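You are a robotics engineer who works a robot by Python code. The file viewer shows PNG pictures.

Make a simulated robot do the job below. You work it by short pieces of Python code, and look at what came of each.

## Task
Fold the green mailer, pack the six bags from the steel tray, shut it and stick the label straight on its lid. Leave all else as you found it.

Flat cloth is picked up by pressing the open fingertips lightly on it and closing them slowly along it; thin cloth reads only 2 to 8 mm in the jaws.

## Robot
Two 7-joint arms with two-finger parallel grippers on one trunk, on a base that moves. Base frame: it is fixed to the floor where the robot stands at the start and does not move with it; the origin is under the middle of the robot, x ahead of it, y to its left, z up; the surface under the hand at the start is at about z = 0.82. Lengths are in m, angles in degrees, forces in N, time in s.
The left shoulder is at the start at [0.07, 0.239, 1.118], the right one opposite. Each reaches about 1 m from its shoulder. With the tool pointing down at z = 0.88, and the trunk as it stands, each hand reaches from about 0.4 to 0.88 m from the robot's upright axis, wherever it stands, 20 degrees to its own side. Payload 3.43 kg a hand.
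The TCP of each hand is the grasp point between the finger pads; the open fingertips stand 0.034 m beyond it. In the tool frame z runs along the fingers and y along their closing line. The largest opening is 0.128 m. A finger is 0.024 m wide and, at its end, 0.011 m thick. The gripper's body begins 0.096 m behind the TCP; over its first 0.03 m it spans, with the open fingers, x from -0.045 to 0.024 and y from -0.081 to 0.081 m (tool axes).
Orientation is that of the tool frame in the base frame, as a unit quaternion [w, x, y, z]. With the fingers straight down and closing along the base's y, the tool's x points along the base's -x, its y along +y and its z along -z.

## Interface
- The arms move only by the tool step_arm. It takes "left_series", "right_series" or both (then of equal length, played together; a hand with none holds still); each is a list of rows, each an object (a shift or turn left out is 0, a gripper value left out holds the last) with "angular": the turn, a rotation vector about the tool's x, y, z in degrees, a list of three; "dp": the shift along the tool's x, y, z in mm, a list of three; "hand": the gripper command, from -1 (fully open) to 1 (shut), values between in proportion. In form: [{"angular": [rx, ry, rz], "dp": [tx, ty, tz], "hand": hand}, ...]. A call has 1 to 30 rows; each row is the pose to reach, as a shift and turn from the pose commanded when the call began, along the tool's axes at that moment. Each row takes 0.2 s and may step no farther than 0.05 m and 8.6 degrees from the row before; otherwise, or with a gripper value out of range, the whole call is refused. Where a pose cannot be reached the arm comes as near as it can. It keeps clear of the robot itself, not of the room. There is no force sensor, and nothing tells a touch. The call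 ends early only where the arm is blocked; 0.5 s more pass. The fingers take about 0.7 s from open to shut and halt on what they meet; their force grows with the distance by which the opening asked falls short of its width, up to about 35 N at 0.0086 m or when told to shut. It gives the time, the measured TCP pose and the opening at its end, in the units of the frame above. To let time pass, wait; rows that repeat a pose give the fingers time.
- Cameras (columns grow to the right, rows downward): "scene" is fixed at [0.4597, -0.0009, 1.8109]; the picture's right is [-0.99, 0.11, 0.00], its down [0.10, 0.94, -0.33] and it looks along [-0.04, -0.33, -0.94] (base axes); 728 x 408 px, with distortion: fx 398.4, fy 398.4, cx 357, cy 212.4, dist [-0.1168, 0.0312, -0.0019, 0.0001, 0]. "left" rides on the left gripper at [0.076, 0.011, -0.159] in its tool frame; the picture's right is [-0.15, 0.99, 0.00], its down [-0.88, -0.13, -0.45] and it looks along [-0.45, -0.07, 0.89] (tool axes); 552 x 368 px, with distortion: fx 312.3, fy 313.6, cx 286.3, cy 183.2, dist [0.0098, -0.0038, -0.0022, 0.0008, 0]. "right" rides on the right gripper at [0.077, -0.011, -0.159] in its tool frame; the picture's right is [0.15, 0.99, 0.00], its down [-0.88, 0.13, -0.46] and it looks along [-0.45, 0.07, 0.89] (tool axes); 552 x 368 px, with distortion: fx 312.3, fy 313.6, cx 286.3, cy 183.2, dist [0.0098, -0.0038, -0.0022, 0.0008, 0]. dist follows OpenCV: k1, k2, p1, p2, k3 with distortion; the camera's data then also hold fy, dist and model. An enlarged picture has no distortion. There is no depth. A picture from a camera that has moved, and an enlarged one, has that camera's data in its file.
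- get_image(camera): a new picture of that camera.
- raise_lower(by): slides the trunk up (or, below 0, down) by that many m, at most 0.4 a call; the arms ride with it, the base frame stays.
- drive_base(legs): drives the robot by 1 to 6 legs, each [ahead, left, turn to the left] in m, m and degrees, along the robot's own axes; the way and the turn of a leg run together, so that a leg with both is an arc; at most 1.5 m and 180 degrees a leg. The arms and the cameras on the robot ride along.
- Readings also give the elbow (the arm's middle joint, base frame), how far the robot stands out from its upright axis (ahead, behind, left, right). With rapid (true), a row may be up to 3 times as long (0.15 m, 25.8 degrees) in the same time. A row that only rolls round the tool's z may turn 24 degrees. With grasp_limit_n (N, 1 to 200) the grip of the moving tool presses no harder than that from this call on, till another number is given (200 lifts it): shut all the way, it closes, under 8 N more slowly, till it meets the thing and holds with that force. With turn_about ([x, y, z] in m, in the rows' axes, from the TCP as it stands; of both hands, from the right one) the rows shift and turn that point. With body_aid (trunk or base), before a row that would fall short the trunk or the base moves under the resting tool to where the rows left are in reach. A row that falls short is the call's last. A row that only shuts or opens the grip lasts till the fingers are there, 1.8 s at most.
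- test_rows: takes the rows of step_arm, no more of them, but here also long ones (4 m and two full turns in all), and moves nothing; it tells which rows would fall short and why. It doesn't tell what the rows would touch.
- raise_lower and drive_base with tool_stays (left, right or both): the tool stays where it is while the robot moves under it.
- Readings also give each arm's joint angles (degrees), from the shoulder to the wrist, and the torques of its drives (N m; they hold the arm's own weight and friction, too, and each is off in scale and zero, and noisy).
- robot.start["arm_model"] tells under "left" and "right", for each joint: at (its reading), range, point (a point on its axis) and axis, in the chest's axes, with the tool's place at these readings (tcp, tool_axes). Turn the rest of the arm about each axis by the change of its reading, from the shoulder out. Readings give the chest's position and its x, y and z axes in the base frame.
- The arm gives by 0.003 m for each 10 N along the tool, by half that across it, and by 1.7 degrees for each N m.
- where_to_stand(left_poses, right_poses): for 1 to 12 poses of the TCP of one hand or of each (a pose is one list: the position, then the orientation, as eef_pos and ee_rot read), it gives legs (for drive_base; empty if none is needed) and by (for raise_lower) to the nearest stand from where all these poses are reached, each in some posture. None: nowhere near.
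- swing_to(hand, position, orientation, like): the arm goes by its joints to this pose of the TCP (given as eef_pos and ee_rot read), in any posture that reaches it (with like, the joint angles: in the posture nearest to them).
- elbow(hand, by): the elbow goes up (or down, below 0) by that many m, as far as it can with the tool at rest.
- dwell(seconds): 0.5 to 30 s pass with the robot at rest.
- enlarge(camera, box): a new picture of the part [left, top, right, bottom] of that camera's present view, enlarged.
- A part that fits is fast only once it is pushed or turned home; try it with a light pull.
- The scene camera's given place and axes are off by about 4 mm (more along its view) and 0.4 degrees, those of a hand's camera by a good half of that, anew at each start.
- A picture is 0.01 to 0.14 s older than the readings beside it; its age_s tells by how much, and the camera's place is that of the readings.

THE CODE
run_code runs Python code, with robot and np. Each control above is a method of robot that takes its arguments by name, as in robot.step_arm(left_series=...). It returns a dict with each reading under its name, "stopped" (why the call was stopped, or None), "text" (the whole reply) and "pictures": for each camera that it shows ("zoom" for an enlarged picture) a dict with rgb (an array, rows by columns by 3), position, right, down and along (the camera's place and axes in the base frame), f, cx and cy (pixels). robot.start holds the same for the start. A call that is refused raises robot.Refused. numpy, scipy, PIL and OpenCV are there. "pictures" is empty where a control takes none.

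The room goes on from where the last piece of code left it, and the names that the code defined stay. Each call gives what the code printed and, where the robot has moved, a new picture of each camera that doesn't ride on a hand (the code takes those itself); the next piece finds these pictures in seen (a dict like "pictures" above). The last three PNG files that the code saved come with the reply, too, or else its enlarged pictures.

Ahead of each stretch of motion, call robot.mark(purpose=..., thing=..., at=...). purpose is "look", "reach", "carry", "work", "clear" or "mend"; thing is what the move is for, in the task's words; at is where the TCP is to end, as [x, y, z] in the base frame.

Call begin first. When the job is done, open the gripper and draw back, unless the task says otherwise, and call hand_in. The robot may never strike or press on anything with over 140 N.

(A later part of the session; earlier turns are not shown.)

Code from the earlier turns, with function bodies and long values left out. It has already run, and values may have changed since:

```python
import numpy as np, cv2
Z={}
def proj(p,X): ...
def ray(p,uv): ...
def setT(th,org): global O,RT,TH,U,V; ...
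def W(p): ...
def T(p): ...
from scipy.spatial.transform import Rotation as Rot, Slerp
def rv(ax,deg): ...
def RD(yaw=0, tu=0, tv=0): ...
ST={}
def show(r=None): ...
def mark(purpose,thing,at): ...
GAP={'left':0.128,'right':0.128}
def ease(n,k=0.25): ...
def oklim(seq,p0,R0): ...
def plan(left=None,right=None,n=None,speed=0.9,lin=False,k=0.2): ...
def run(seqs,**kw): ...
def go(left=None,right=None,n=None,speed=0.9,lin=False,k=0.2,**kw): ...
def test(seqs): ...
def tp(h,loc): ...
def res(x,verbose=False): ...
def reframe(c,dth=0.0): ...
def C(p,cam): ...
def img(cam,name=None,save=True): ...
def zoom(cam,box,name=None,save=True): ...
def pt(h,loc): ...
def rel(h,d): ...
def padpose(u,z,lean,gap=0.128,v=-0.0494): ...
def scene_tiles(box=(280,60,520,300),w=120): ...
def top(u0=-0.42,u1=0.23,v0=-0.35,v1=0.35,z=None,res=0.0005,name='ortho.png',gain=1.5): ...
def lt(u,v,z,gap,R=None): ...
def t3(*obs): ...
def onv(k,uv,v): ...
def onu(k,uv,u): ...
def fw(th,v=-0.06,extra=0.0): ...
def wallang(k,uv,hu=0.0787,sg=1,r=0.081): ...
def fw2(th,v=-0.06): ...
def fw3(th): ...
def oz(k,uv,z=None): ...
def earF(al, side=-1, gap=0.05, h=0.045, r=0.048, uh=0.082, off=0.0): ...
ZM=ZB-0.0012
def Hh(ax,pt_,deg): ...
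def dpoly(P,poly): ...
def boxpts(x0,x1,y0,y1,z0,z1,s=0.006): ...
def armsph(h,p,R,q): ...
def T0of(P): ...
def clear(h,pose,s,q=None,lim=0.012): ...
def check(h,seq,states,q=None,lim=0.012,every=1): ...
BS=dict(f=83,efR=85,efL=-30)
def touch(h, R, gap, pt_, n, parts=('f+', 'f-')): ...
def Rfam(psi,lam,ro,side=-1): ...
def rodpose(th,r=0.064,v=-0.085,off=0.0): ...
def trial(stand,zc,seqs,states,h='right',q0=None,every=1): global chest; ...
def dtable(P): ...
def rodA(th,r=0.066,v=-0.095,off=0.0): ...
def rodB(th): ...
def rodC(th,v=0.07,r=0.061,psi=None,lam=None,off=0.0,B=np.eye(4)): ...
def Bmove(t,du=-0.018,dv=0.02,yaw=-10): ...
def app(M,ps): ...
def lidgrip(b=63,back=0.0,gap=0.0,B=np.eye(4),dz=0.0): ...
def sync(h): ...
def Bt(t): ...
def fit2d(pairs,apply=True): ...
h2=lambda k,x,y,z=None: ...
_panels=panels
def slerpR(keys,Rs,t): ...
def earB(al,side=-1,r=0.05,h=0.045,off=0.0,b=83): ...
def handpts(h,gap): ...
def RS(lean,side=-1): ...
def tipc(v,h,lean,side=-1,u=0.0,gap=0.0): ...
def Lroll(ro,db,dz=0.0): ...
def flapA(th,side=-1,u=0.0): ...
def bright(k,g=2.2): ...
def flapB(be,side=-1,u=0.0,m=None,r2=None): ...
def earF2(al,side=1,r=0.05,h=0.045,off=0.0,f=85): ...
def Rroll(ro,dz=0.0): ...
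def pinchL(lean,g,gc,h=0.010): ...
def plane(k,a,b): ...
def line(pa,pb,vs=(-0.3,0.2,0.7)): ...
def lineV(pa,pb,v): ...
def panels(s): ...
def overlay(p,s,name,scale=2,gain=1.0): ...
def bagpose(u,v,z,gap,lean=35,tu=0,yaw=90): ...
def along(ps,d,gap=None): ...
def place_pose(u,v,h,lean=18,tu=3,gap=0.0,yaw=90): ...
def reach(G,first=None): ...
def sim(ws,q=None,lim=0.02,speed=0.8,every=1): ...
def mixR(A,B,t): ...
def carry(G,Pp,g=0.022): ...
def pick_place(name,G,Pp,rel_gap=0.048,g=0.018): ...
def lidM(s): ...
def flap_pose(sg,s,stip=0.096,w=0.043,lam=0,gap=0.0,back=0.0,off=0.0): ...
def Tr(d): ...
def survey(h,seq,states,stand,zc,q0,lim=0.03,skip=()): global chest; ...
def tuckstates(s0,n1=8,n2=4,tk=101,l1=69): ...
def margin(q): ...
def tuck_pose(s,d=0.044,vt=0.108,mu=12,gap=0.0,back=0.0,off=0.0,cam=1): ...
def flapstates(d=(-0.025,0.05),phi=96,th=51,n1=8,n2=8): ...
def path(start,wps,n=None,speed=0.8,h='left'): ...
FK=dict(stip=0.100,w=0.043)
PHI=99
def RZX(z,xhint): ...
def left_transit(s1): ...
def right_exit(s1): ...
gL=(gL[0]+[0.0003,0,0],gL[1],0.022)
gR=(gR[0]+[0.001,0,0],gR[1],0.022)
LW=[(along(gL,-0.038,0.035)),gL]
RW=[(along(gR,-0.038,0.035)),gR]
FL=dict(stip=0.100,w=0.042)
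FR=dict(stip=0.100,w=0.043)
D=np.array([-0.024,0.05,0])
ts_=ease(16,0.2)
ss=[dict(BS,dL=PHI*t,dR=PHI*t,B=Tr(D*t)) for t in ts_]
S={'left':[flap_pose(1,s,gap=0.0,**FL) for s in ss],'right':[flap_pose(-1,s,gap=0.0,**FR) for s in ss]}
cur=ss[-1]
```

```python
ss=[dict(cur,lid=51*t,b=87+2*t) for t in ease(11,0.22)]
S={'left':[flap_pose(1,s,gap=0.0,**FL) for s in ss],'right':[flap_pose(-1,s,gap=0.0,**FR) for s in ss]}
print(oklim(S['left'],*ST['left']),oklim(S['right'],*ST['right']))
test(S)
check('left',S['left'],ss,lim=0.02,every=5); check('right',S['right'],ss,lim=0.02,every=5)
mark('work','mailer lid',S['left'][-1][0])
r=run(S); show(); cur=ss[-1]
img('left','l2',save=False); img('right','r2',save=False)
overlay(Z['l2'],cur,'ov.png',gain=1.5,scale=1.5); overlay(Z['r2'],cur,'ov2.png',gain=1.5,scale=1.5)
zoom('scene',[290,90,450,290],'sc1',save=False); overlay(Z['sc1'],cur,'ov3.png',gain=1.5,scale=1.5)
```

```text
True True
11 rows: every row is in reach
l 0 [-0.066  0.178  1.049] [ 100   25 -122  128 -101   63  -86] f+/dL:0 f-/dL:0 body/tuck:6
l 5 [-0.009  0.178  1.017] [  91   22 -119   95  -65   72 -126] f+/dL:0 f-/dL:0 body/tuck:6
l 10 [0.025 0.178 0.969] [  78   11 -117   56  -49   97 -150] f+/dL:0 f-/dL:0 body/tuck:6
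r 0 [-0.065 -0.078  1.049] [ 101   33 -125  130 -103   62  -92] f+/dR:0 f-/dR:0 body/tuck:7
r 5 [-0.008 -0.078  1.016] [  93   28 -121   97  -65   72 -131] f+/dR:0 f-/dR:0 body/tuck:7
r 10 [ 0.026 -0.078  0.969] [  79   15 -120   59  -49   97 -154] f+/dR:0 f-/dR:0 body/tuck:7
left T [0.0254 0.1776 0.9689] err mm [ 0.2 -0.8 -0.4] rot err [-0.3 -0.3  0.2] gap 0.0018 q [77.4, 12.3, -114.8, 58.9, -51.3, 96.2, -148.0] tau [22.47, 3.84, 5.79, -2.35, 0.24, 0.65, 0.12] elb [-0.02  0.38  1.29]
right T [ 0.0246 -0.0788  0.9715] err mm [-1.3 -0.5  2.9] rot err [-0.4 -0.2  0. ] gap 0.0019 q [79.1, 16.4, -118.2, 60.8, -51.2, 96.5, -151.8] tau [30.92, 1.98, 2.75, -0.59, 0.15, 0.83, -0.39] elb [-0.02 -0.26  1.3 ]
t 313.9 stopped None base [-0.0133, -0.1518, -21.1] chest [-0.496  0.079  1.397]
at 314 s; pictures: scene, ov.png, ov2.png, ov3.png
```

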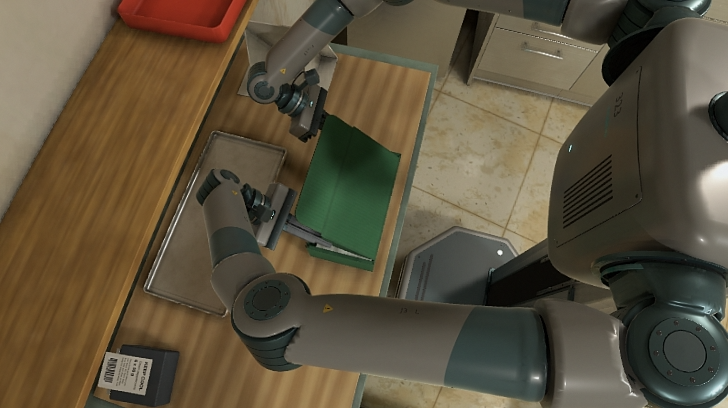

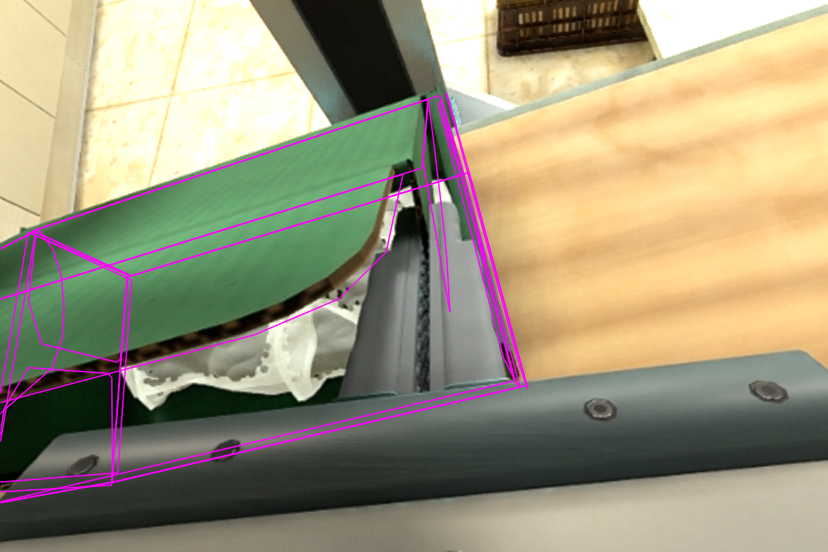

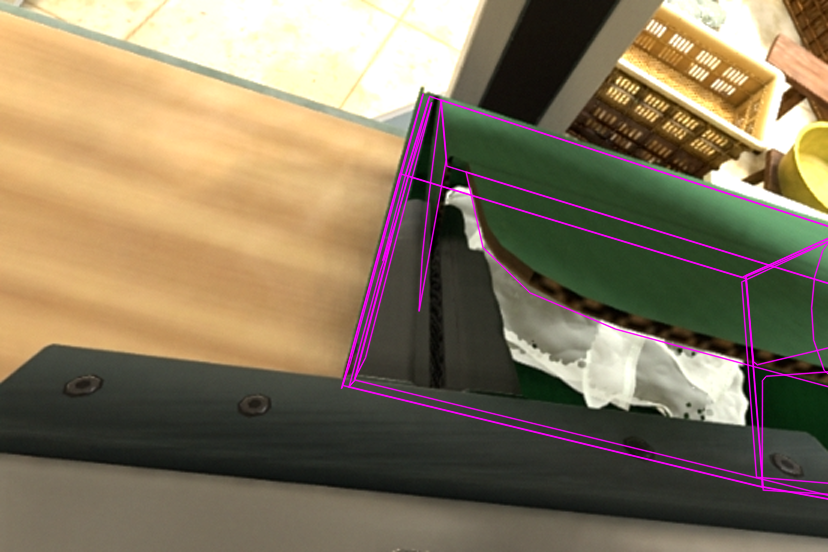

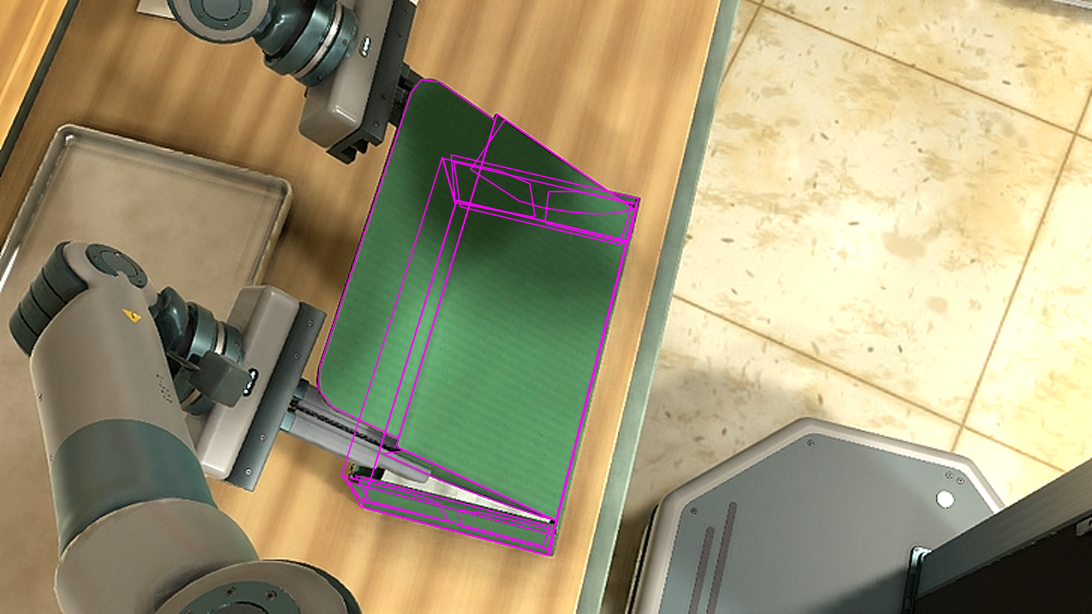

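```python
def swroll(R0,R1,t,g):
    z0,z1=R0[:,2],R1[:,2]; ax=np.cross(z0,z1); ang=np.degrees(np.arctan2(np.linalg.norm(ax),z0@z1)); ax/=np.linalg.norm(ax)
    Rs=rv(ax,ang)@R0; ro=np.degrees(Rot.from_matrix(Rs.T@R1).as_rotvec()[2])
    return rv(ax,ang*t)@R0@rv([0,0,1],ro*g)
s1=dict(cur,dL=90)
def left_transit(s1):
    a=flap_pose(1,dict(s1,dL=95),gap=0.022,**FL); b=(a[0]+[0.042,0.003,0.002],a[1],0.022)
    pre=tuck_pose(s1,gap=0.035,back=0.05,cam=-1); g=tuck_pose(s1,gap=0.035,back=0.028,cam=-1)
    tipb=b[0]+b[1][:,2]*0.034; tipp=pre[0]+pre[1][:,2]*0.034; out=[a,b]
    for t,gr,f,dv,du in ((0.15,0.03,0.05,0.036,-0.004),(0.45,0.25,0.35,0.048,-0.012),(0.75,0.62,0.72,0.042,-0.008)):
        R=swroll(a[1],pre[1],t,gr); tip=tipb+(tipp-tipb)*f; tip[1]=tipb[1]+dv; tip[0]+=du
        out.append((tip-R[:,2]*0.034,R,0.022+0.013*t))
    return out+[pre,g]
LT=left_transit(s1)
S=plan(left=LT[1:],speed=0.9); 
sv=ST['left'],GAP['left']; ST['left']=LT[0][:2]; GAP['left']=0.022; S=plan(left=LT[1:],speed=0.95); ST['left'],GAP['left']=sv
S['left']=[LT[0],LT[0]]+S['left']
check('left',S['left'],s1,lim=0.015)
test(S)
```

```text
l 0 [0.025 0.181 0.969] [  77   11 -116   57  -51   97 -145] f+/dL:6 f-/dL:13 body/tuck:11
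l 1 [0.025 0.181 0.969] [  77   11 -116   57  -51   97 -145] f+/dL:6 f-/dL:13 body/tuck:11
l 2 [0.048 0.182 0.97 ] [  77    8 -116   48  -51  101 -149] f+/dL:7 f-/dL:13
l 3 [0.067 0.185 0.971] [  76    6 -116   40  -51  104 -154] f+/dL:14 f-/dL:13
l 4 [0.066 0.201 0.973] [  76   11 -114   45  -49  101 -152] f-/dL:8
l 5 [0.063 0.228 0.974] [  75   18 -112   50  -46   97 -150] 
l 6 [0.06  0.238 0.977] [  75   22 -110   52  -42   95 -146] 
l 7 [0.056 0.245 0.981] [  74   26 -109   55  -39   92 -142] 
l 8 [0.052 0.251 0.986] [  73   30 -107   59  -35   89 -138] 
l 9 [0.049 0.255 0.991] [  72   34 -106   63  -32   84 -134] 
l 10 [0.046 0.257 0.995] [  71   38 -105   66  -29   80 -131] 
l 11 [0.044 0.258 0.999] [  69   39 -104   67  -25   79 -127] 
l 12 [0.043 0.258 1.003] [  68   41 -104   69  -21   77 -123] 
l 13 [0.041 0.259 1.007] [  67   43 -103   71  -17   74 -119] 
l 14 [0.04  0.259 1.011] [  65   45 -103   73  -13   71 -115] 
l 15 [0.039 0.259 1.014] [  64   48 -102   76   -9   67 -112] 
l 16 [0.038 0.259 1.017] [  62   49 -101   78   -5   64 -109] 
l 17 [0.037 0.259 1.02 ] [  60   50 -101   79    0   64 -106] 
l 18 [0.036 0.257 1.022] [  58   50 -100   80    4   63 -103] 
l 19 [0.035 0.254 1.024] [  56   51 -100   82    9   62 -101] 
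l 20 [0.034 0.249 1.026] [ 54  52 -99  84  14  59 -98] 
l 21 [0.034 0.244 1.029] [ 53  52 -98  86  18  57 -97] 
l 22 [0.034 0.237 1.031] [ 52  52 -97  88  20  55 -96] 
l 23 [0.037 0.219 1.034] [ 52  51 -97  89  21  53 -97] 
24 rows: every row is in reach
at 314 s; pictures: scene
```

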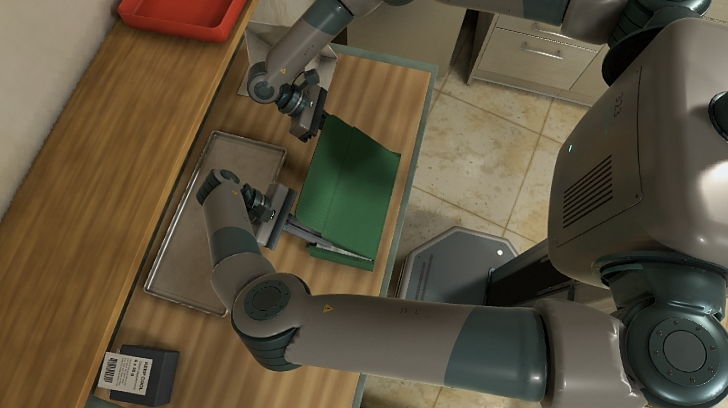

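```python
mark('clear','left dust flap',LT[1][0])
r=run({'left':[(ST['left'][0],ST['left'][1],0.024)]})
LT[1]=(LT[1][0]+[0.004,0,0],LT[1][1],0.024); LT[2]=(LT[2][0]+[0.004,0,0],LT[2][1],0.024)
mark('reach','tuck flap of the mailer lid',LT[-1][0])
r=go(left=LT[1:],speed=0.95); show(); cur=s1
img('left','l2',save=False)
overlay(Z['l2'],cur,'ov.png',gain=1.5,scale=2)
zoom('scene',[290,90,450,290],'sc1',save=False); overlay(Z['sc1'],cur,'ov3.png',gain=1.5,scale=1.5)
```

```text
left T [0.0348 0.2184 1.033 ] err mm [-2.5 -0.2 -0.7] rot err [ 0.1 -0.1 -0.2] gap 0.0349 q [52.3, 51.4, -97.8, 89.7, 21.4, 52.4, -97.2] tau [15.04, 10.74, 7.21, 1.38, 0.48, 0.67, 0.17] elb [-0.2   0.63  1.21]
right T [ 0.0261 -0.077   0.9707] err mm [0.2 1.3 2.1] rot err [-0.2 -0.4  0.1] gap 0.0019 q [79.8, 16.2, -119.3, 60.8, -50.2, 96.0, -152.5] tau [29.35, 1.02, 2.41, 0.21, 0.37, 0.44, -0.31] elb [-0.03 -0.26  1.3 ]
t 320.5 stopped None base [-0.0133, -0.1518, -21.1] chest [-0.497  0.08   1.395]
at 321 s; pictures: scene, ov.png, ov3.png
```

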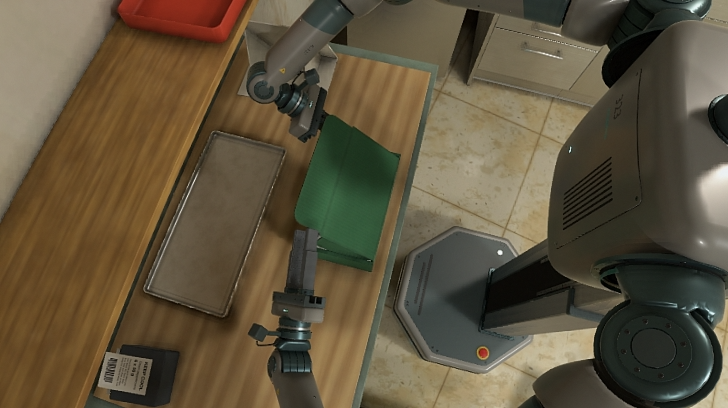

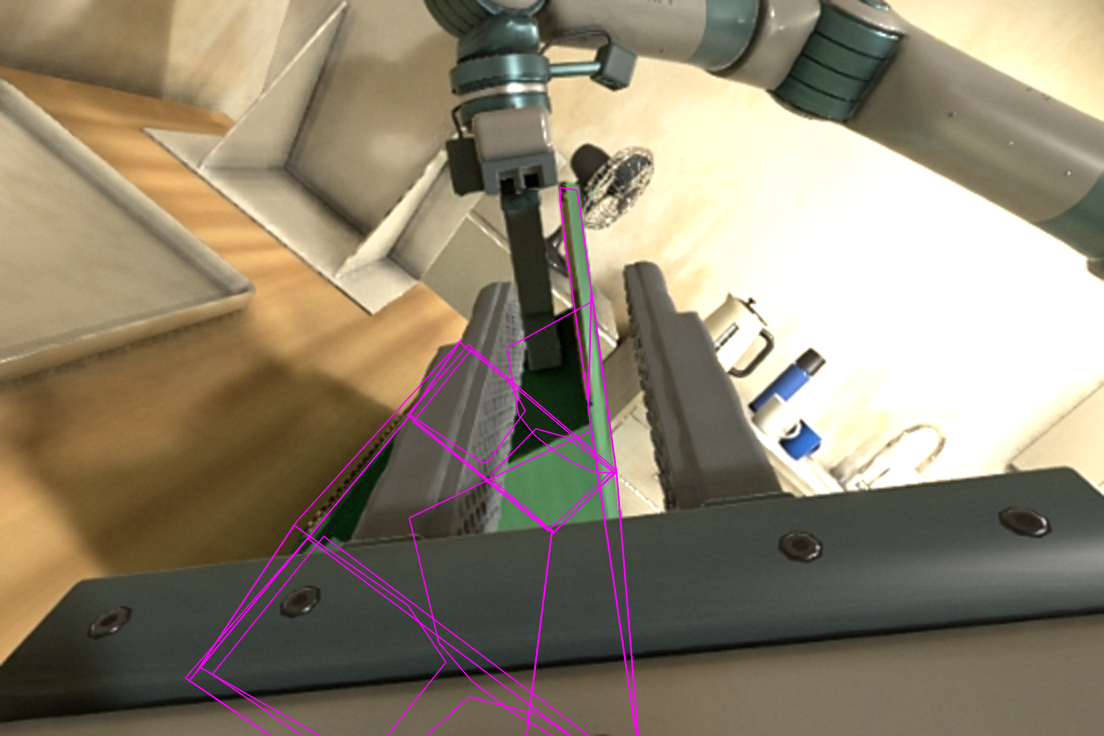

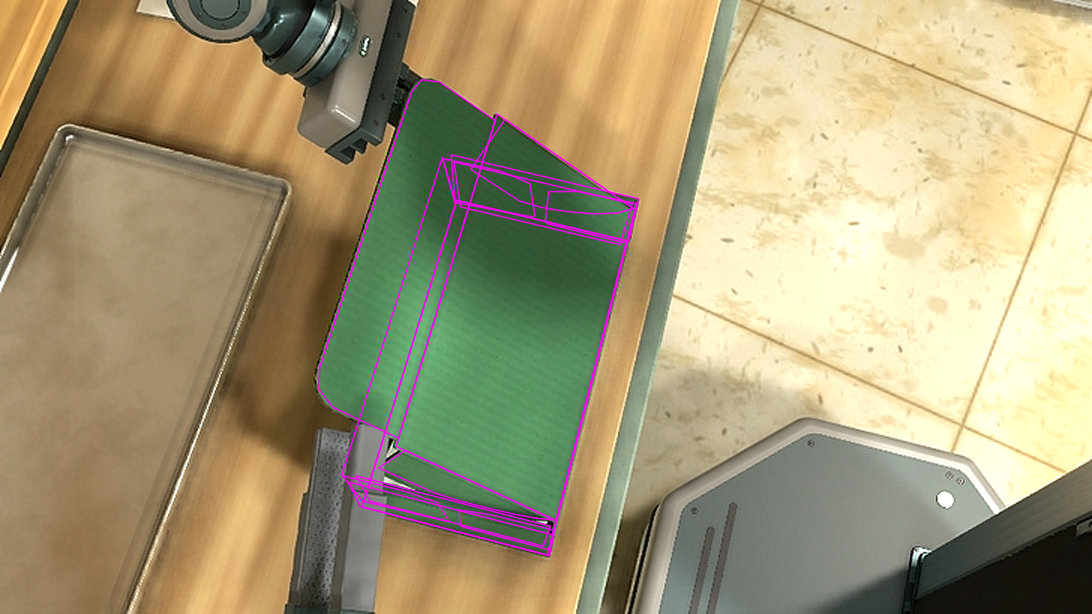

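```python
TK=dict(d=0.046,vt=0.1115,cam=-1)
s2=dict(s1,dR=90)
def lidpt(s,sl,v,up=0.0): return (lidM(s)@np.array([-0.1595-sl,v,ZM-0.00135-up,1]))[:3]
def lidn(s): return -lidM(s)[:3,2]
RP=RD(-10,-10,-10)
def press_pose(s,up=0.0,sl=0.128,v=-0.01,R=RP,gap=0.0): return (touch('right',R,gap,lidpt(s,sl,v,up),lidn(s)),R,gap)
def right_exit(s1):
    a=flap_pose(-1,dict(s1,dR=95),gap=0.024,**FR); b=(a[0]+[0.046,-0.003,0.002],a[1],0.024)
    tipb=b[0]+b[1][:,2]*0.034; out=[b]
    for d,R,g in (((-0.002,-0.038,0.0),RD(3,50,-3),0.016),((-0.055,-0.062,0.003),RD(0,38,-10),0.004),((-0.095,-0.068,0.04),RD(-5,16,-17),0.0),((-0.09,-0.045,0.105),RD(-10,0,-17),0.0)):
        out.append((tipb+d-R[:,2]*0.034,R,g))
    return out+[press_pose(s1,0.035)]
g0=GAP['right']; GAP['right']=0.024; SR=plan(right=right_exit(s2),speed=0.9)['right']; GAP['right']=g0
n=len(SR); k=5; tt=np.r_[np.zeros(k),ease(max(n-k,15),0.15)]; SR=SR+[SR[-1]]*(len(tt)-n)
ss=[dict(s2,tuck=101*t) for t in tt]; SL=[tuck_pose(s,gap=0.0,**TK) for s in ss]
print(len(tt)); check('right',SR,ss,lim=0.025); check('left',[(a,b,0.002) for a,b,c in SL],ss,lim=0.01,every=3)
sv=ST['left']; ST['left']=SL[0][:2]; print(oklim(SL,*ST['left'])); ST['left']=sv
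test({'left':SL,'right':SR})
```

```text
20
r 0 [ 0.051 -0.079  0.97 ] [  78   13 -119   50  -50  101 -157] f+/dR:16 f-/efR:23 f-/dR:5 f-/oR:22 f-/iR:23 arm10/SHELF:34
r 1 [ 0.072 -0.085  0.97 ] [  77   10 -120   41  -50  104 -159] f+/dR:15 f-/dR:17 f-/oR:24 f-/iR:25 arm9/SHELF:25
r 2 [ 0.069 -0.127  0.97 ] [  78   16 -120   46  -50  102 -160] arm9/SHELF:26
r 3 [ 0.034 -0.145  0.974] [  82   27 -119   68  -53   89 -153] body/tuck:20 arm2/STAND1:34 arm2/SHELF:17
r 4 [ 0.004 -0.153  0.98 ] [  86   35 -120   84  -57   78 -147] body/tuck:17 arm2/STAND1:32 arm2/SHELF:35
r 5 [-0.017 -0.158  0.991] [  89   42 -121   95  -62   69 -141] 
r 6 [-0.034 -0.161  1.006] [  92   47 -122  105  -67   62 -134] 
r 7 [-0.04  -0.161  1.025] [  95   52 -123  113  -74   56 -127] 
r 8 [-0.043 -0.154  1.061] [ 100   54 -123  121  -81   54 -115] 
r 9 [-0.044 -0.14   1.086] [ 104   55 -124  128  -90   52 -102] 
r 10 [-0.044 -0.118  1.086] [ 104   51 -124  131  -97   52  -92] 
r 11 [-0.043 -0.082  1.084] [ 103   45 -122  132 -104   53  -81] 
r 12 [-0.042 -0.034  1.078] [ 101   36 -121  132 -110   55  -69] 
r 13 [-0.041  0.009  1.069] [  99   29 -119  131 -114   58  -61] 
r 14 [-0.04   0.034  1.063] [  97   24 -118  129 -115   60  -58] 
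r 15 [-0.04   0.034  1.063] [  97   24 -118  129 -115   60  -58] 
r 16 [-0.04   0.034  1.063] [  97   24 -118  129 -115   60  -58] 
r 17 [-0.04   0.034  1.063] [  97   24 -118  129 -115   60  -58] 
r 18 [-0.04   0.034  1.063] [  97   24 -118  129 -115   60  -58] 
r 19 [-0.04   0.034  1.063] [  97   24 -118  129 -115   60  -58] 
l 0 [0.043 0.195 1.039] [ 53  49 -97  90  22  50 -97] f+/tuck:1 f-/tuck:1
l 3 [0.043 0.195 1.039] [ 53  49 -97  90  22  50 -97] f+/tuck:1 f-/tuck:1
l 6 [0.047 0.195 1.033] [  55   49 -100   90   25   48  -89] f+/tuck:1 f-/tuck:1
l 9 [0.052 0.195 1.019] [  59   49 -106   91   29   44  -71] f+/tuck:1 f-/tuck:1
l 12 [0.051 0.195 1.004] [  64   48 -113   92   33   42  -52] f+/tuck:1 f-/tuck:1
l 15 [0.045 0.195 0.991] [  69   46 -121   92   35   41  -32] f+/tuck:1 f-/tuck:1 f-/dL:8
l 18 [0.034 0.195 0.981] [  74   44 -130   92   38   43  -12] f+/tuck:1 f-/tuck:1 f-/dL:3
l 19 [0.032 0.195 0.98 ] [  75   43 -131   92   38   43   -9] f+/tuck:1 f-/tuck:1 f-/dL:1
True
20 rows: every row is in reach
at 321 s; pictures: scene
```

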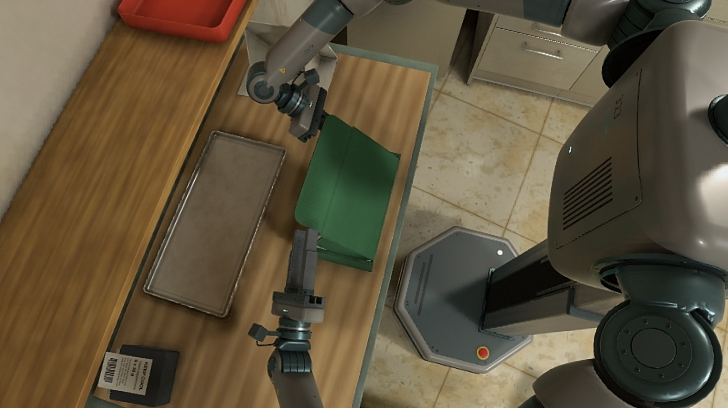

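```python
gT=tuck_pose(s2,gap=0.024,**TK)
r=go(left=[gT],n=3)
r=run({'left':[(gT[0],gT[1],0.0)]}); show()
assert r['left_finger_gap']>0.0008
mark('clear','right dust flap',right_exit(s2)[0][0])
r=run({'right':[(ST['right'][0],ST['right'][1],0.024)]})
SR=plan(right=right_exit(s2),speed=0.68)['right']
n=len(SR); k=7; tt=np.r_[np.zeros(k),ease(max(n-k,15),0.15)]; SR=SR+[SR[-1]]*(len(tt)-n)
ss=[dict(s2,tuck=101*t) for t in tt]; SL=[tuck_pose(s,gap=0.0,**TK) for s in ss]
print(n,len(tt),oklim(SL,*ST['left']))
mark('work','tuck flap of the mailer lid',SL[-1][0])
r=run({'left':SL,'right':SR}); show(); cur=ss[-1]
img('left','l2',save=False); img('right','r2',save=False)
overlay(Z['l2'],cur,'ov.png',gain=1.5,scale=2); overlay(Z['r2'],cur,'ov2.png',gain=1.5,scale=1.5)
zoom('scene',[290,90,450,290],'sc1',save=False); overlay(Z['sc1'],cur,'ov3.png',gain=1.5,scale=1.5)
```

```text
left T [0.0417 0.193  1.0377] err mm [-1.6 -1.8 -1. ] rot err [-0.   0.2 -0.2] gap 0.0017 q [53.6, 49.2, -98.3, 90.3, 23.0, 50.0, -97.7] tau [15.85, 11.31, 6.99, -0.11, 0.33, -0.13, 0.2] elb [-0.19  0.62  1.21]
right T [ 0.0257 -0.0769  0.9709] err mm [-0.1  1.3  2.3] rot err [-0.  -0.2 -0. ] gap 0.0019 q [79.7, 16.2, -119.3, 60.6, -50.2, 96.0, -152.6] tau [30.7, 0.42, 3.26, -0.08, 0.63, 0.86, -0.25] elb [-0.02 -0.26  1.3 ]
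t 322.3 stopped None base [-0.0133, -0.1518, -21.1] chest [-0.497  0.08   1.394]
20 22 True
left T [0.0325 0.1944 0.9767] err mm [ 0.1 -0.4 -2.9] rot err [ 0.  -0.6  0.2] gap 0.0017 q [71.3, 45.7, -125.2, 92.2, 32.2, 41.1, -6.0] tau [17.26, 6.62, 6.84, -0.11, 0.24, 1.14, 0.65] elb [-0.13  0.6   1.28]
right T [-0.0418  0.0339  1.0644] err mm [-2.2 -0.2  1.2] rot err [ 0.2 -0.1 -0.2] gap 0.0 q [95.9, 24.8, -115.8, 130.1, -115.7, 62.6, -57.2] tau [24.29, 1.06, 3.85, 2.23, -0.44, -0.39, -0.27] elb [-0.04 -0.32  1.42]
t 329.0 stopped None base [-0.0133, -0.1518, -21.1] chest [-0.496  0.08   1.396]
at 330 s; pictures: scene, ov.png, ov2.png, ov3.png
```

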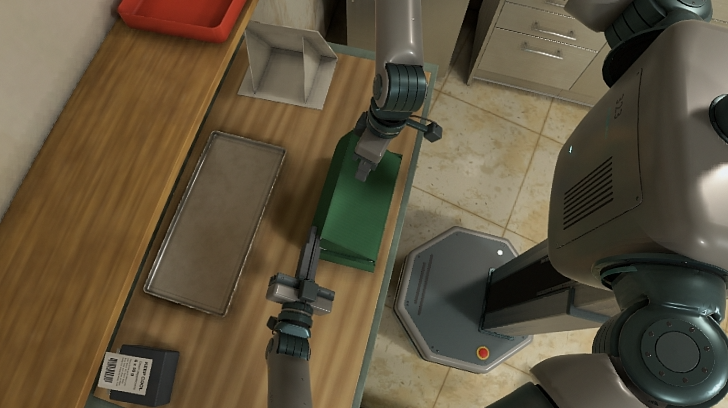

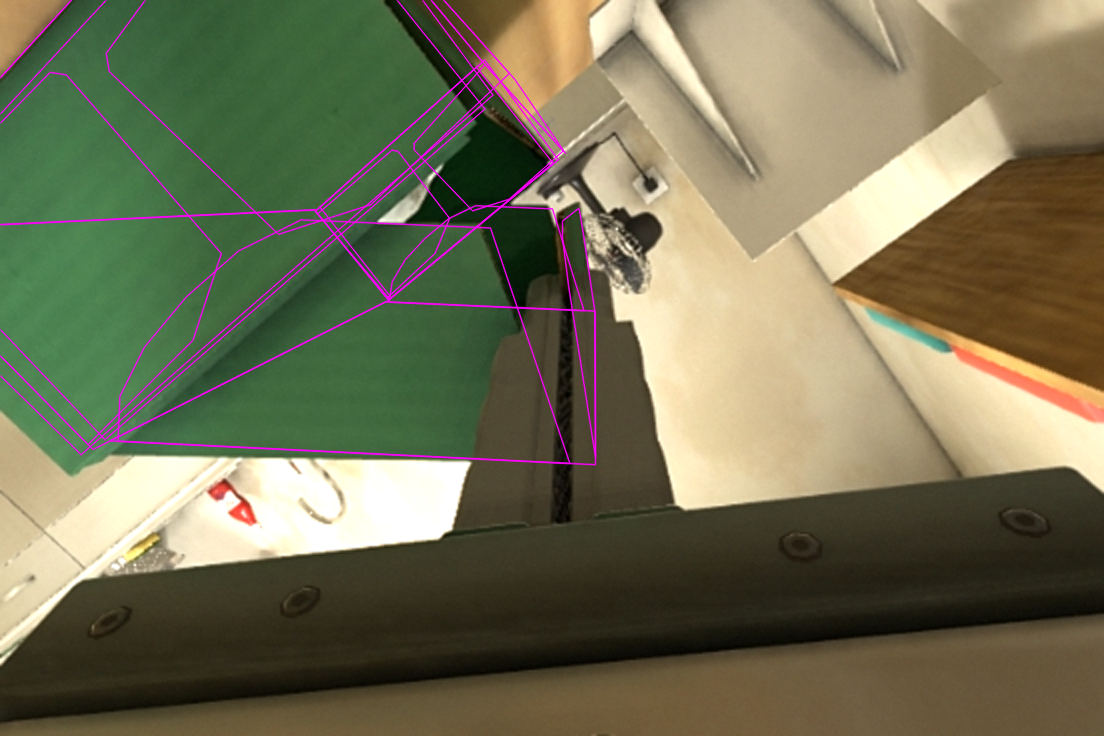

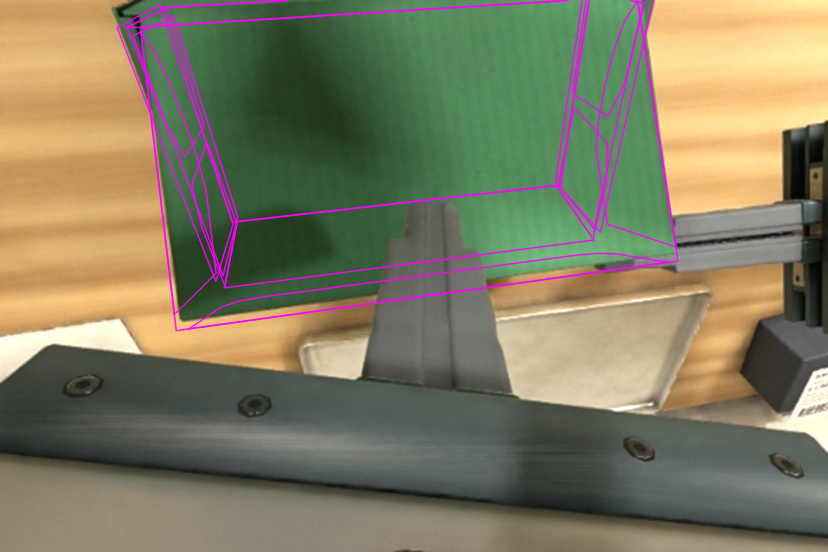

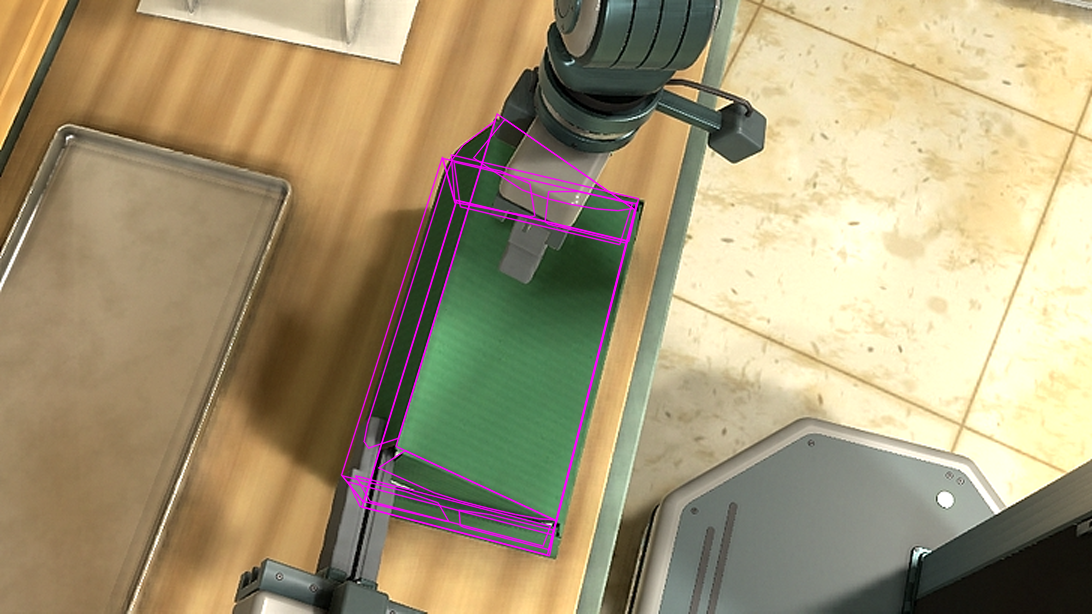

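```python
zoom('left',[170,10,350,170],'l3'); bright('l3',2.0)
def fitcost(x,obs,base):
    s=dict(base,B=Tr([x[0],x[1],0])@Hh([0,0,1],[0,0,0],x[2]),lid=x[3],tuck=x[4],b=x[5]); pn=_panels(s); r=[]
    for k,name,i,uv in obs: r+=list(proj(Z[k],W(pn[name][i:i+1]))[0]-uv)
    return np.array(r)
pn=_panels(cur)
for k in ('l2','r2','sc1'):
    for nm in ('f','b','lid','tuck','dL'): print(k,nm,np.round(proj(Z[k],W(pn[nm])),0).astype(int).tolist())
overlay(Z['l3'],cur,'ov.png',gain=2.0,scale=2)
bright('l2',1.8)
```

```text
l2 f [[134, -98], [257, 39], [282, 76], [240, 30]]
l2 b [[-62, 115], [46, 224], [194, 150], [157, 104]]
l2 lid [[55, 220], [297, 232], [297, 155], [192, 150]]
l2 tuck [[297, 228], [284, 143], [281, 118], [281, 110], [289, 104], [290, 107], [291, 117], [297, 156]]
l2 dL [[58, 220], [59, 198], [72, 173], [93, 148], [119, 125], [150, 109], [245, 113], [284, 231]]
r2 f [[370, 123], [395, 159], [149, 191], [158, 147]]
r2 b [[390, -12], [432, -4], [83, 18], [112, 4]]
r2 lid [[424, -3], [452, 174], [117, 220], [93, 18]]
r2 tuck [[445, 174], [410, 169], [397, 168], [383, 170], [175, 197], [159, 200], [147, 204], [126, 219]]
r2 dL [[425, 0], [416, 14], [409, 34], [403, 57], [399, 79], [397, 99], [404, 149], [450, 164]]
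sc1 f [[242, 334], [227, 316], [294, 104], [303, 136]]
sc1 b [[365, 366], [369, 353], [424, 135], [417, 163]]
sc1 lid [[371, 347], [264, 297], [331, 75], [423, 139]]
sc1 tuck [[265, 292], [245, 298], [242, 294], [244, 283], [297, 117], [301, 105], [308, 96], [330, 80]]
sc1 dL [[369, 346], [359, 345], [343, 343], [325, 338], [307, 334], [289, 328], [252, 311], [270, 300]]
at 330 s; pictures: l3.png, ov.png, l2.png
```

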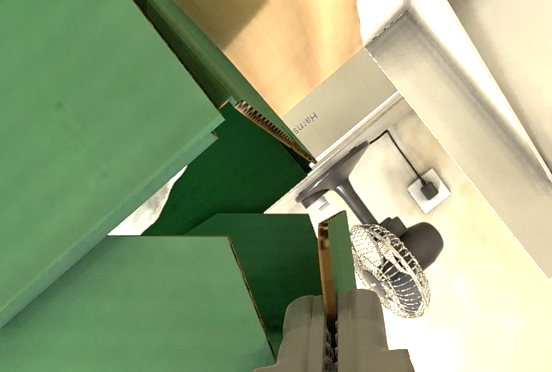

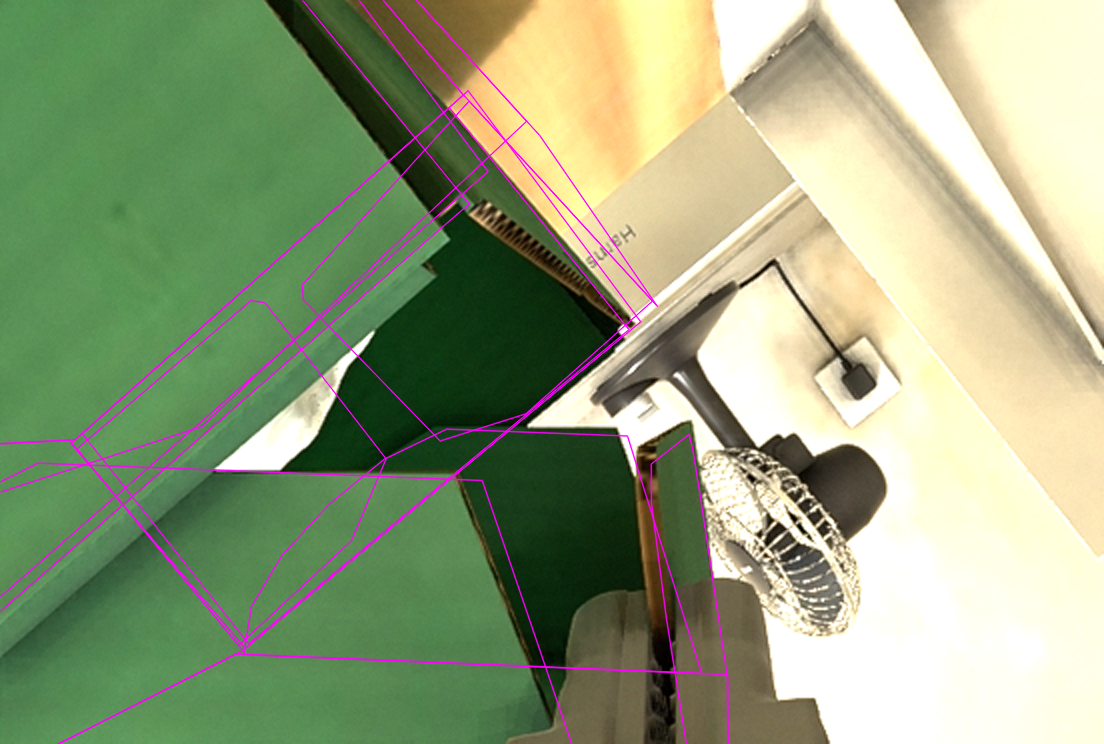

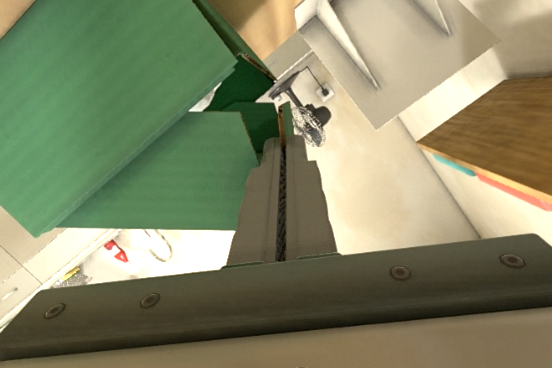

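```python
def pv(k,uv,v):
    p=Z[k]; o=T(p['position']); d=(ray(p,np.array([uv],float))[0])@RT; X=o+d*(v-o[1])/d[1]; return np.round([X[0],X[2]-ZM],4)
print('cam',T(Z['l3']['position']))
V0=0.05
print('front near corner',pv('l3',(236,102),V0+0.141),'far',pv('l3',(316,163),V0-0.141))
print('side wall near top front',pv('l3',(225,119),V0+0.147),'back',pv('l2',(37,237),V0+0.147))
print('dust flap corner',pv('l3',(229,237),V0+0.136),'far',pv('l3',(307,214),V0-0.135))
print('tuck tip near',pv('l3',(324,222),V0+0.108),'far',pv('l3',(345,211),V0-0.108))
print('lid edge',pv('l2',(65,229),V0+0.136),pv('l2',(234,230),V0+0.136))
pn=_panels(cur); print('model f',pn['f'][1]-[0,0,ZM],'hinge',pn['b'][1]-[0,0,ZM],'tuck',pn['tuck'][3]-[0,0,ZM],'dL',pn['dL'][6]-[0,0,ZM],'oL',pn['oL'][1:3]-[0,0,ZM])
zoom('scene',[300,130,360,190],'sc2'); bright('sc2',2.2)
zoom('scene',[290,215,380,275],'sc3'); bright('sc3',2.2)
```

```text
cam [0.0619 0.3649 0.9496]
front near corner [0.0528 0.0811] far [0.0539 0.0806]
side wall near top front [0.0491 0.0834] back [-0.1102  0.0839]
dust flap corner [0.0319 0.1021] far [0.0318 0.1004]
tuck tip near [0.0504 0.113 ] far [0.0514 0.113 ]
lid edge [-0.1026  0.0891] [-0.017   0.1544]
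model f [0.0631 0.192  0.0804] hinge [-0.1041  0.192   0.0808] tuck [0.0491 0.158  0.1152] dL [0.0335 0.185  0.1042] oL [[ 0.0565  0.196   0.0805]
 [-0.1045  0.196   0.0805]]
at 330 s; pictures: sc2.png, sc3.png
```

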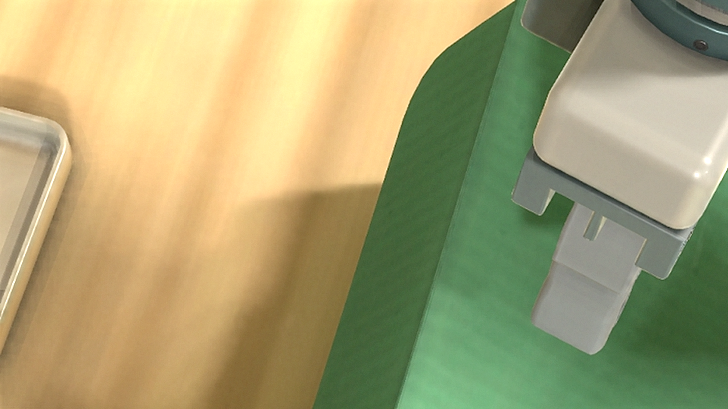

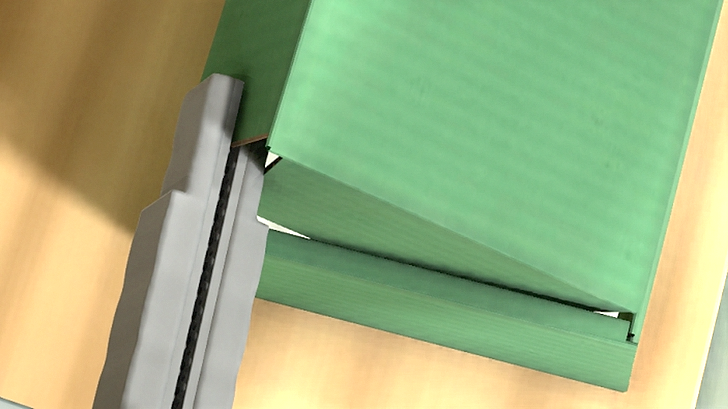

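```python
cur=dict(cur,B=Tr([-0.0305,0.05,0]),b=88.7,lid=54.0,tuck=94.0,f=86.4)
pn=_panels(cur); print('model f',pn['f'][1]-[0,0,ZM],'hinge',pn['b'][1]-[0,0,ZM],'tuck',pn['tuck'][3]-[0,0,ZM],'dL',pn['dL'][6]-[0,0,ZM])
def tuckM(s): return lidM(s)@Hh([0,1,0],[-.313,0,ZM],s.get('tuck',0))
pm,Rm=ST['left_m']; GT=app(np.linalg.inv(tuckM(cur)),(pm,Rm,0.0)); print('grip in tuck frame',np.round(GT[0]-[-.313,0,ZM],4),np.round(GT[1],3))
GC=app(np.linalg.inv(tuckM(cur)),(ST['left'][0],ST['left'][1],0.0))
for tk in (94,97,100,103):
    s=dict(cur,tuck=tk); p,R,_=app(tuckM(s),GT); Li=np.linalg.inv(lidM(s)); o=[]
    for x in (-0.012,0.012):
        zz=(0.186-(p+R@[x,-0.0119,0])[1])/R[1,2]; X=(Li@np.r_[p+R@[x,-0.0119,zz],1])[:3]; sl=-0.1595-X[0]; w=X[2]-ZM
        o.append((round(0.034-zz,4),round(w,4),round((sl-(0.1455-0.355*w))*0.942*1000,1)))
    tip=_panels(s)['tuck'][3]; hg=_panels(s)['b'][1]
    print(tk,o,'r',round(np.hypot(tip[0]-hg[0],tip[2]-hg[2]),4))
overlay(Z['l3'],cur,'ov.png',gain=2.0,scale=2)
zoom('scene',[305,228,335,256],'sc3'); bright('sc3',2.2)
zoom('right',[420,130,520,200],'r3'); bright('r3',1.8)
```

```text
model f [0.0533 0.192  0.0806] hinge [-0.111   0.192   0.0808] tuck [0.0514 0.158  0.1124] dL [0.0275 0.185  0.0977]
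grip in tuck frame [-0.0379  0.1444 -0.0007] [[-0.976 -0.064 -0.209]
 [ 0.209  0.002 -0.978]
 [ 0.063 -0.998  0.011]]
94 [(np.float64(0.028), np.float64(0.0259), np.float64(4.6)), (np.float64(0.0229), np.float64(0.0502), np.float64(9.6))] r 0.1655
97 [(np.float64(0.028), np.float64(0.0252), np.float64(3.1)), (np.float64(0.0229), np.float64(0.0493), np.float64(6.9))] r 0.1619
100 [(np.float64(0.028), np.float64(0.0245), np.float64(1.6)), (np.float64(0.0229), np.float64(0.0483), np.float64(4.1))] r 0.1583
103 [(np.float64(0.028), np.float64(0.0236), np.float64(0.2)), (np.float64(0.0229), np.float64(0.0472), np.float64(1.4))] r 0.1546
at 330 s; pictures: ov.png, sc3.png, r3.png
```

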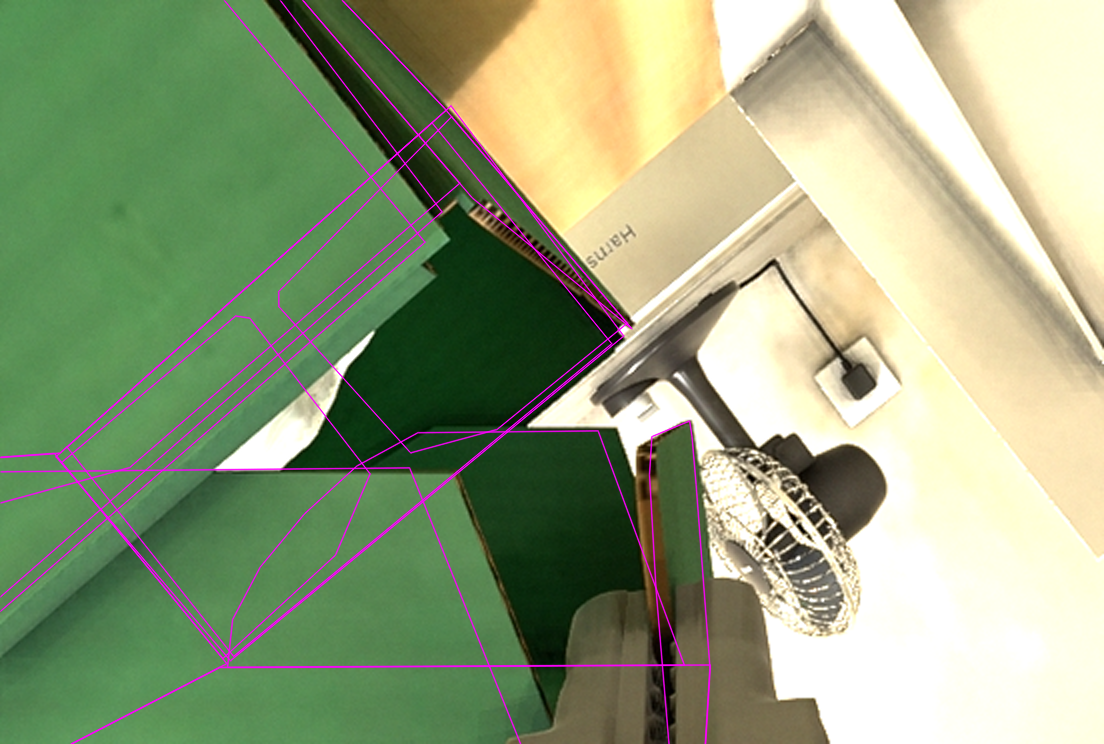

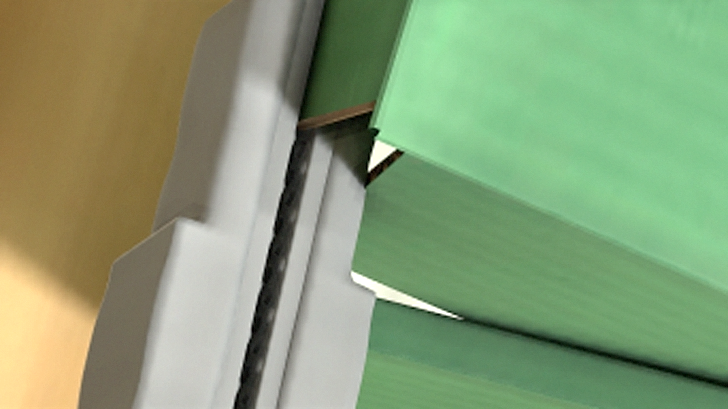

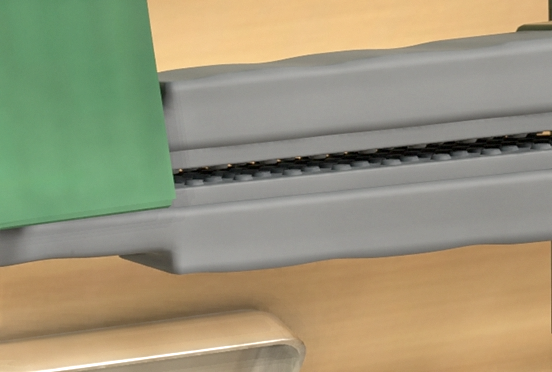

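```python
HG=np.array([-0.111,0,ZM+0.0808]); CR=np.array([0.0131,0,ZM+0.176]); P0=(ST['left'][0].copy(),ST['left'][1].copy(),0.0)
def tk_move(dphi,dth,du=0.0): return app(Tr([du,0,0])@Hh([0,1,0],HG,dth)@Hh([0,1,0],CR,dphi),P0)
tt=ease(5,0.25)
SL=[tk_move(7*t,6.0*t) for t in tt]
ss=[dict(cur,lid=54+6.0*t,tuck=94+7*t) for t in tt]
SR=plan(right=[press_pose(ss[-1],0.022)],n=5)['right']
print(oklim(SL,*ST['left']),len(SR)); test({'left':SL,'right':SR})
mark('work','tuck flap of the mailer lid',SL[-1][0])
r=run({'left':SL,'right':SR}); show(); cur=ss[-1]
img('left','l2'); bright('l2',1.8)
zoom('left',[190,30,350,170],'l3'); bright('l3',2.0)
```

```text
True 5
5 rows: every row is in reach
left T [0.034  0.1941 0.9618] err mm [-0.3 -0.6 -0.8] rot err [ 0.  -0.9  0.3] gap 0.0017 q [71.5, 43.4, -127.0, 88.7, 30.5, 43.4, 8.6] tau [17.25, 5.06, 6.65, -0.23, 0.38, 1.02, 0.62] elb [-0.12  0.59  1.27]
right T [-0.0251  0.0351  1.04  ] err mm [-2.6  0.9  0.9] rot err [ 0.2 -0.2 -0.1] gap 0.0 q [93.7, 24.6, -116.9, 126.2, -117.0, 60.8, -60.0] tau [23.96, 1.22, 4.1, 2.17, -0.54, -0.34, -0.2] elb [-0.03 -0.32  1.4 ]
t 331.2 stopped None base [-0.0133, -0.1518, -21.1] chest [-0.498  0.08   1.392]
at 331 s; pictures: scene, l2.png, l3.png
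```

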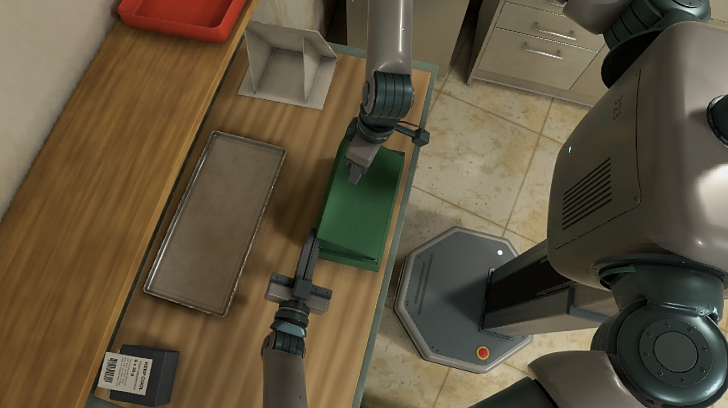

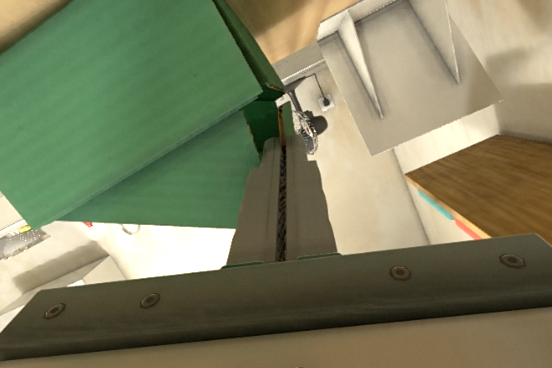

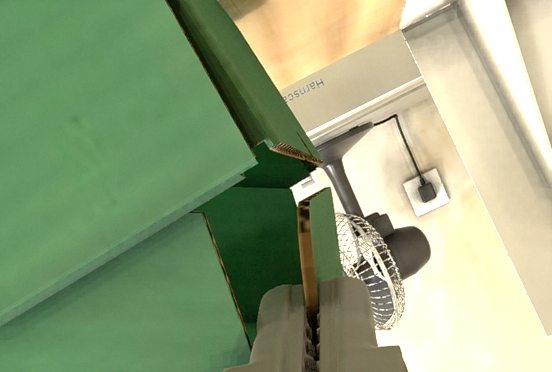

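```python
print('cam',T(Z['l3']['position']))
print('front near corner',pv('l3',(272,146),V0+0.141),'far',pv('l3',(320,163),V0-0.141))
print('side wall near top front',pv('l3',(258,164),V0+0.147),'back',pv('l2',(29,232),V0+0.147))
print('dust flap corner',pv('l3',(204,213),V0+0.136))
print('tuck tip near',pv('l3',(304,204),V0+0.108),'far',pv('l3',(331,188),V0-0.108))
print('lid edge',pv('l2',(58,221),V0+0.136),pv('l2',(234,228),V0+0.136))
print('side wall bottom edge',pv('l2',(0,30),V0+0.147),pv('l2',(55,0),V0+0.147))
zoom('scene',[290,215,400,285],'sc3'); bright('sc3',2.2)
zoom('left',[0,0,150,100],'l4'); bright('l4',2.0)
```

```text
cam [0.0569 0.3624 0.9248]
front near corner [0.0468 0.0789] far [0.049 0.078]
side wall near top front [0.0433 0.0811] back [-0.1164  0.0933]
dust flap corner [0.028  0.0845]
tuck tip near [0.0459 0.0918] far [0.0494 0.0917]
lid edge [-0.1066  0.0951] [-0.0092  0.1443]
side wall bottom edge [-0.062 -0.   ] [-0.029  0.001]
at 331 s; pictures: sc3.png, l4.png
```

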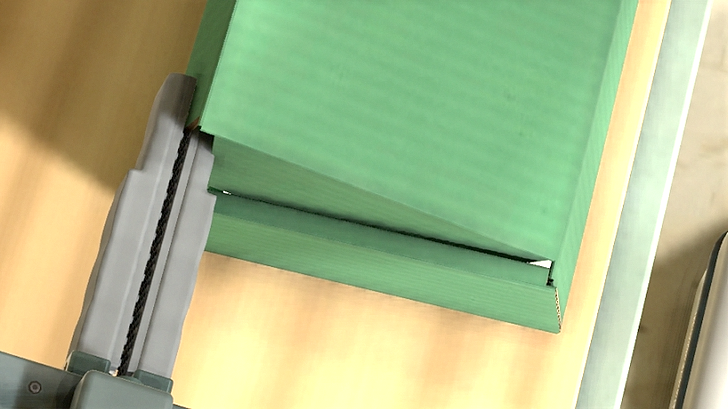

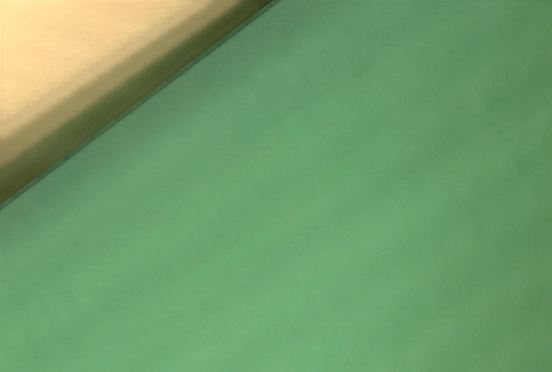

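```python
zoom('scene',[358,242,398,278],'sc4'); bright('sc4',2.4)
zoom('left',[0,185,100,255],'l4'); bright('l4',2.0)
img('right','r2'); bright('r2',1.6)
```

```text
at 331 s; pictures: sc4.png, l4.png, r2.png
```

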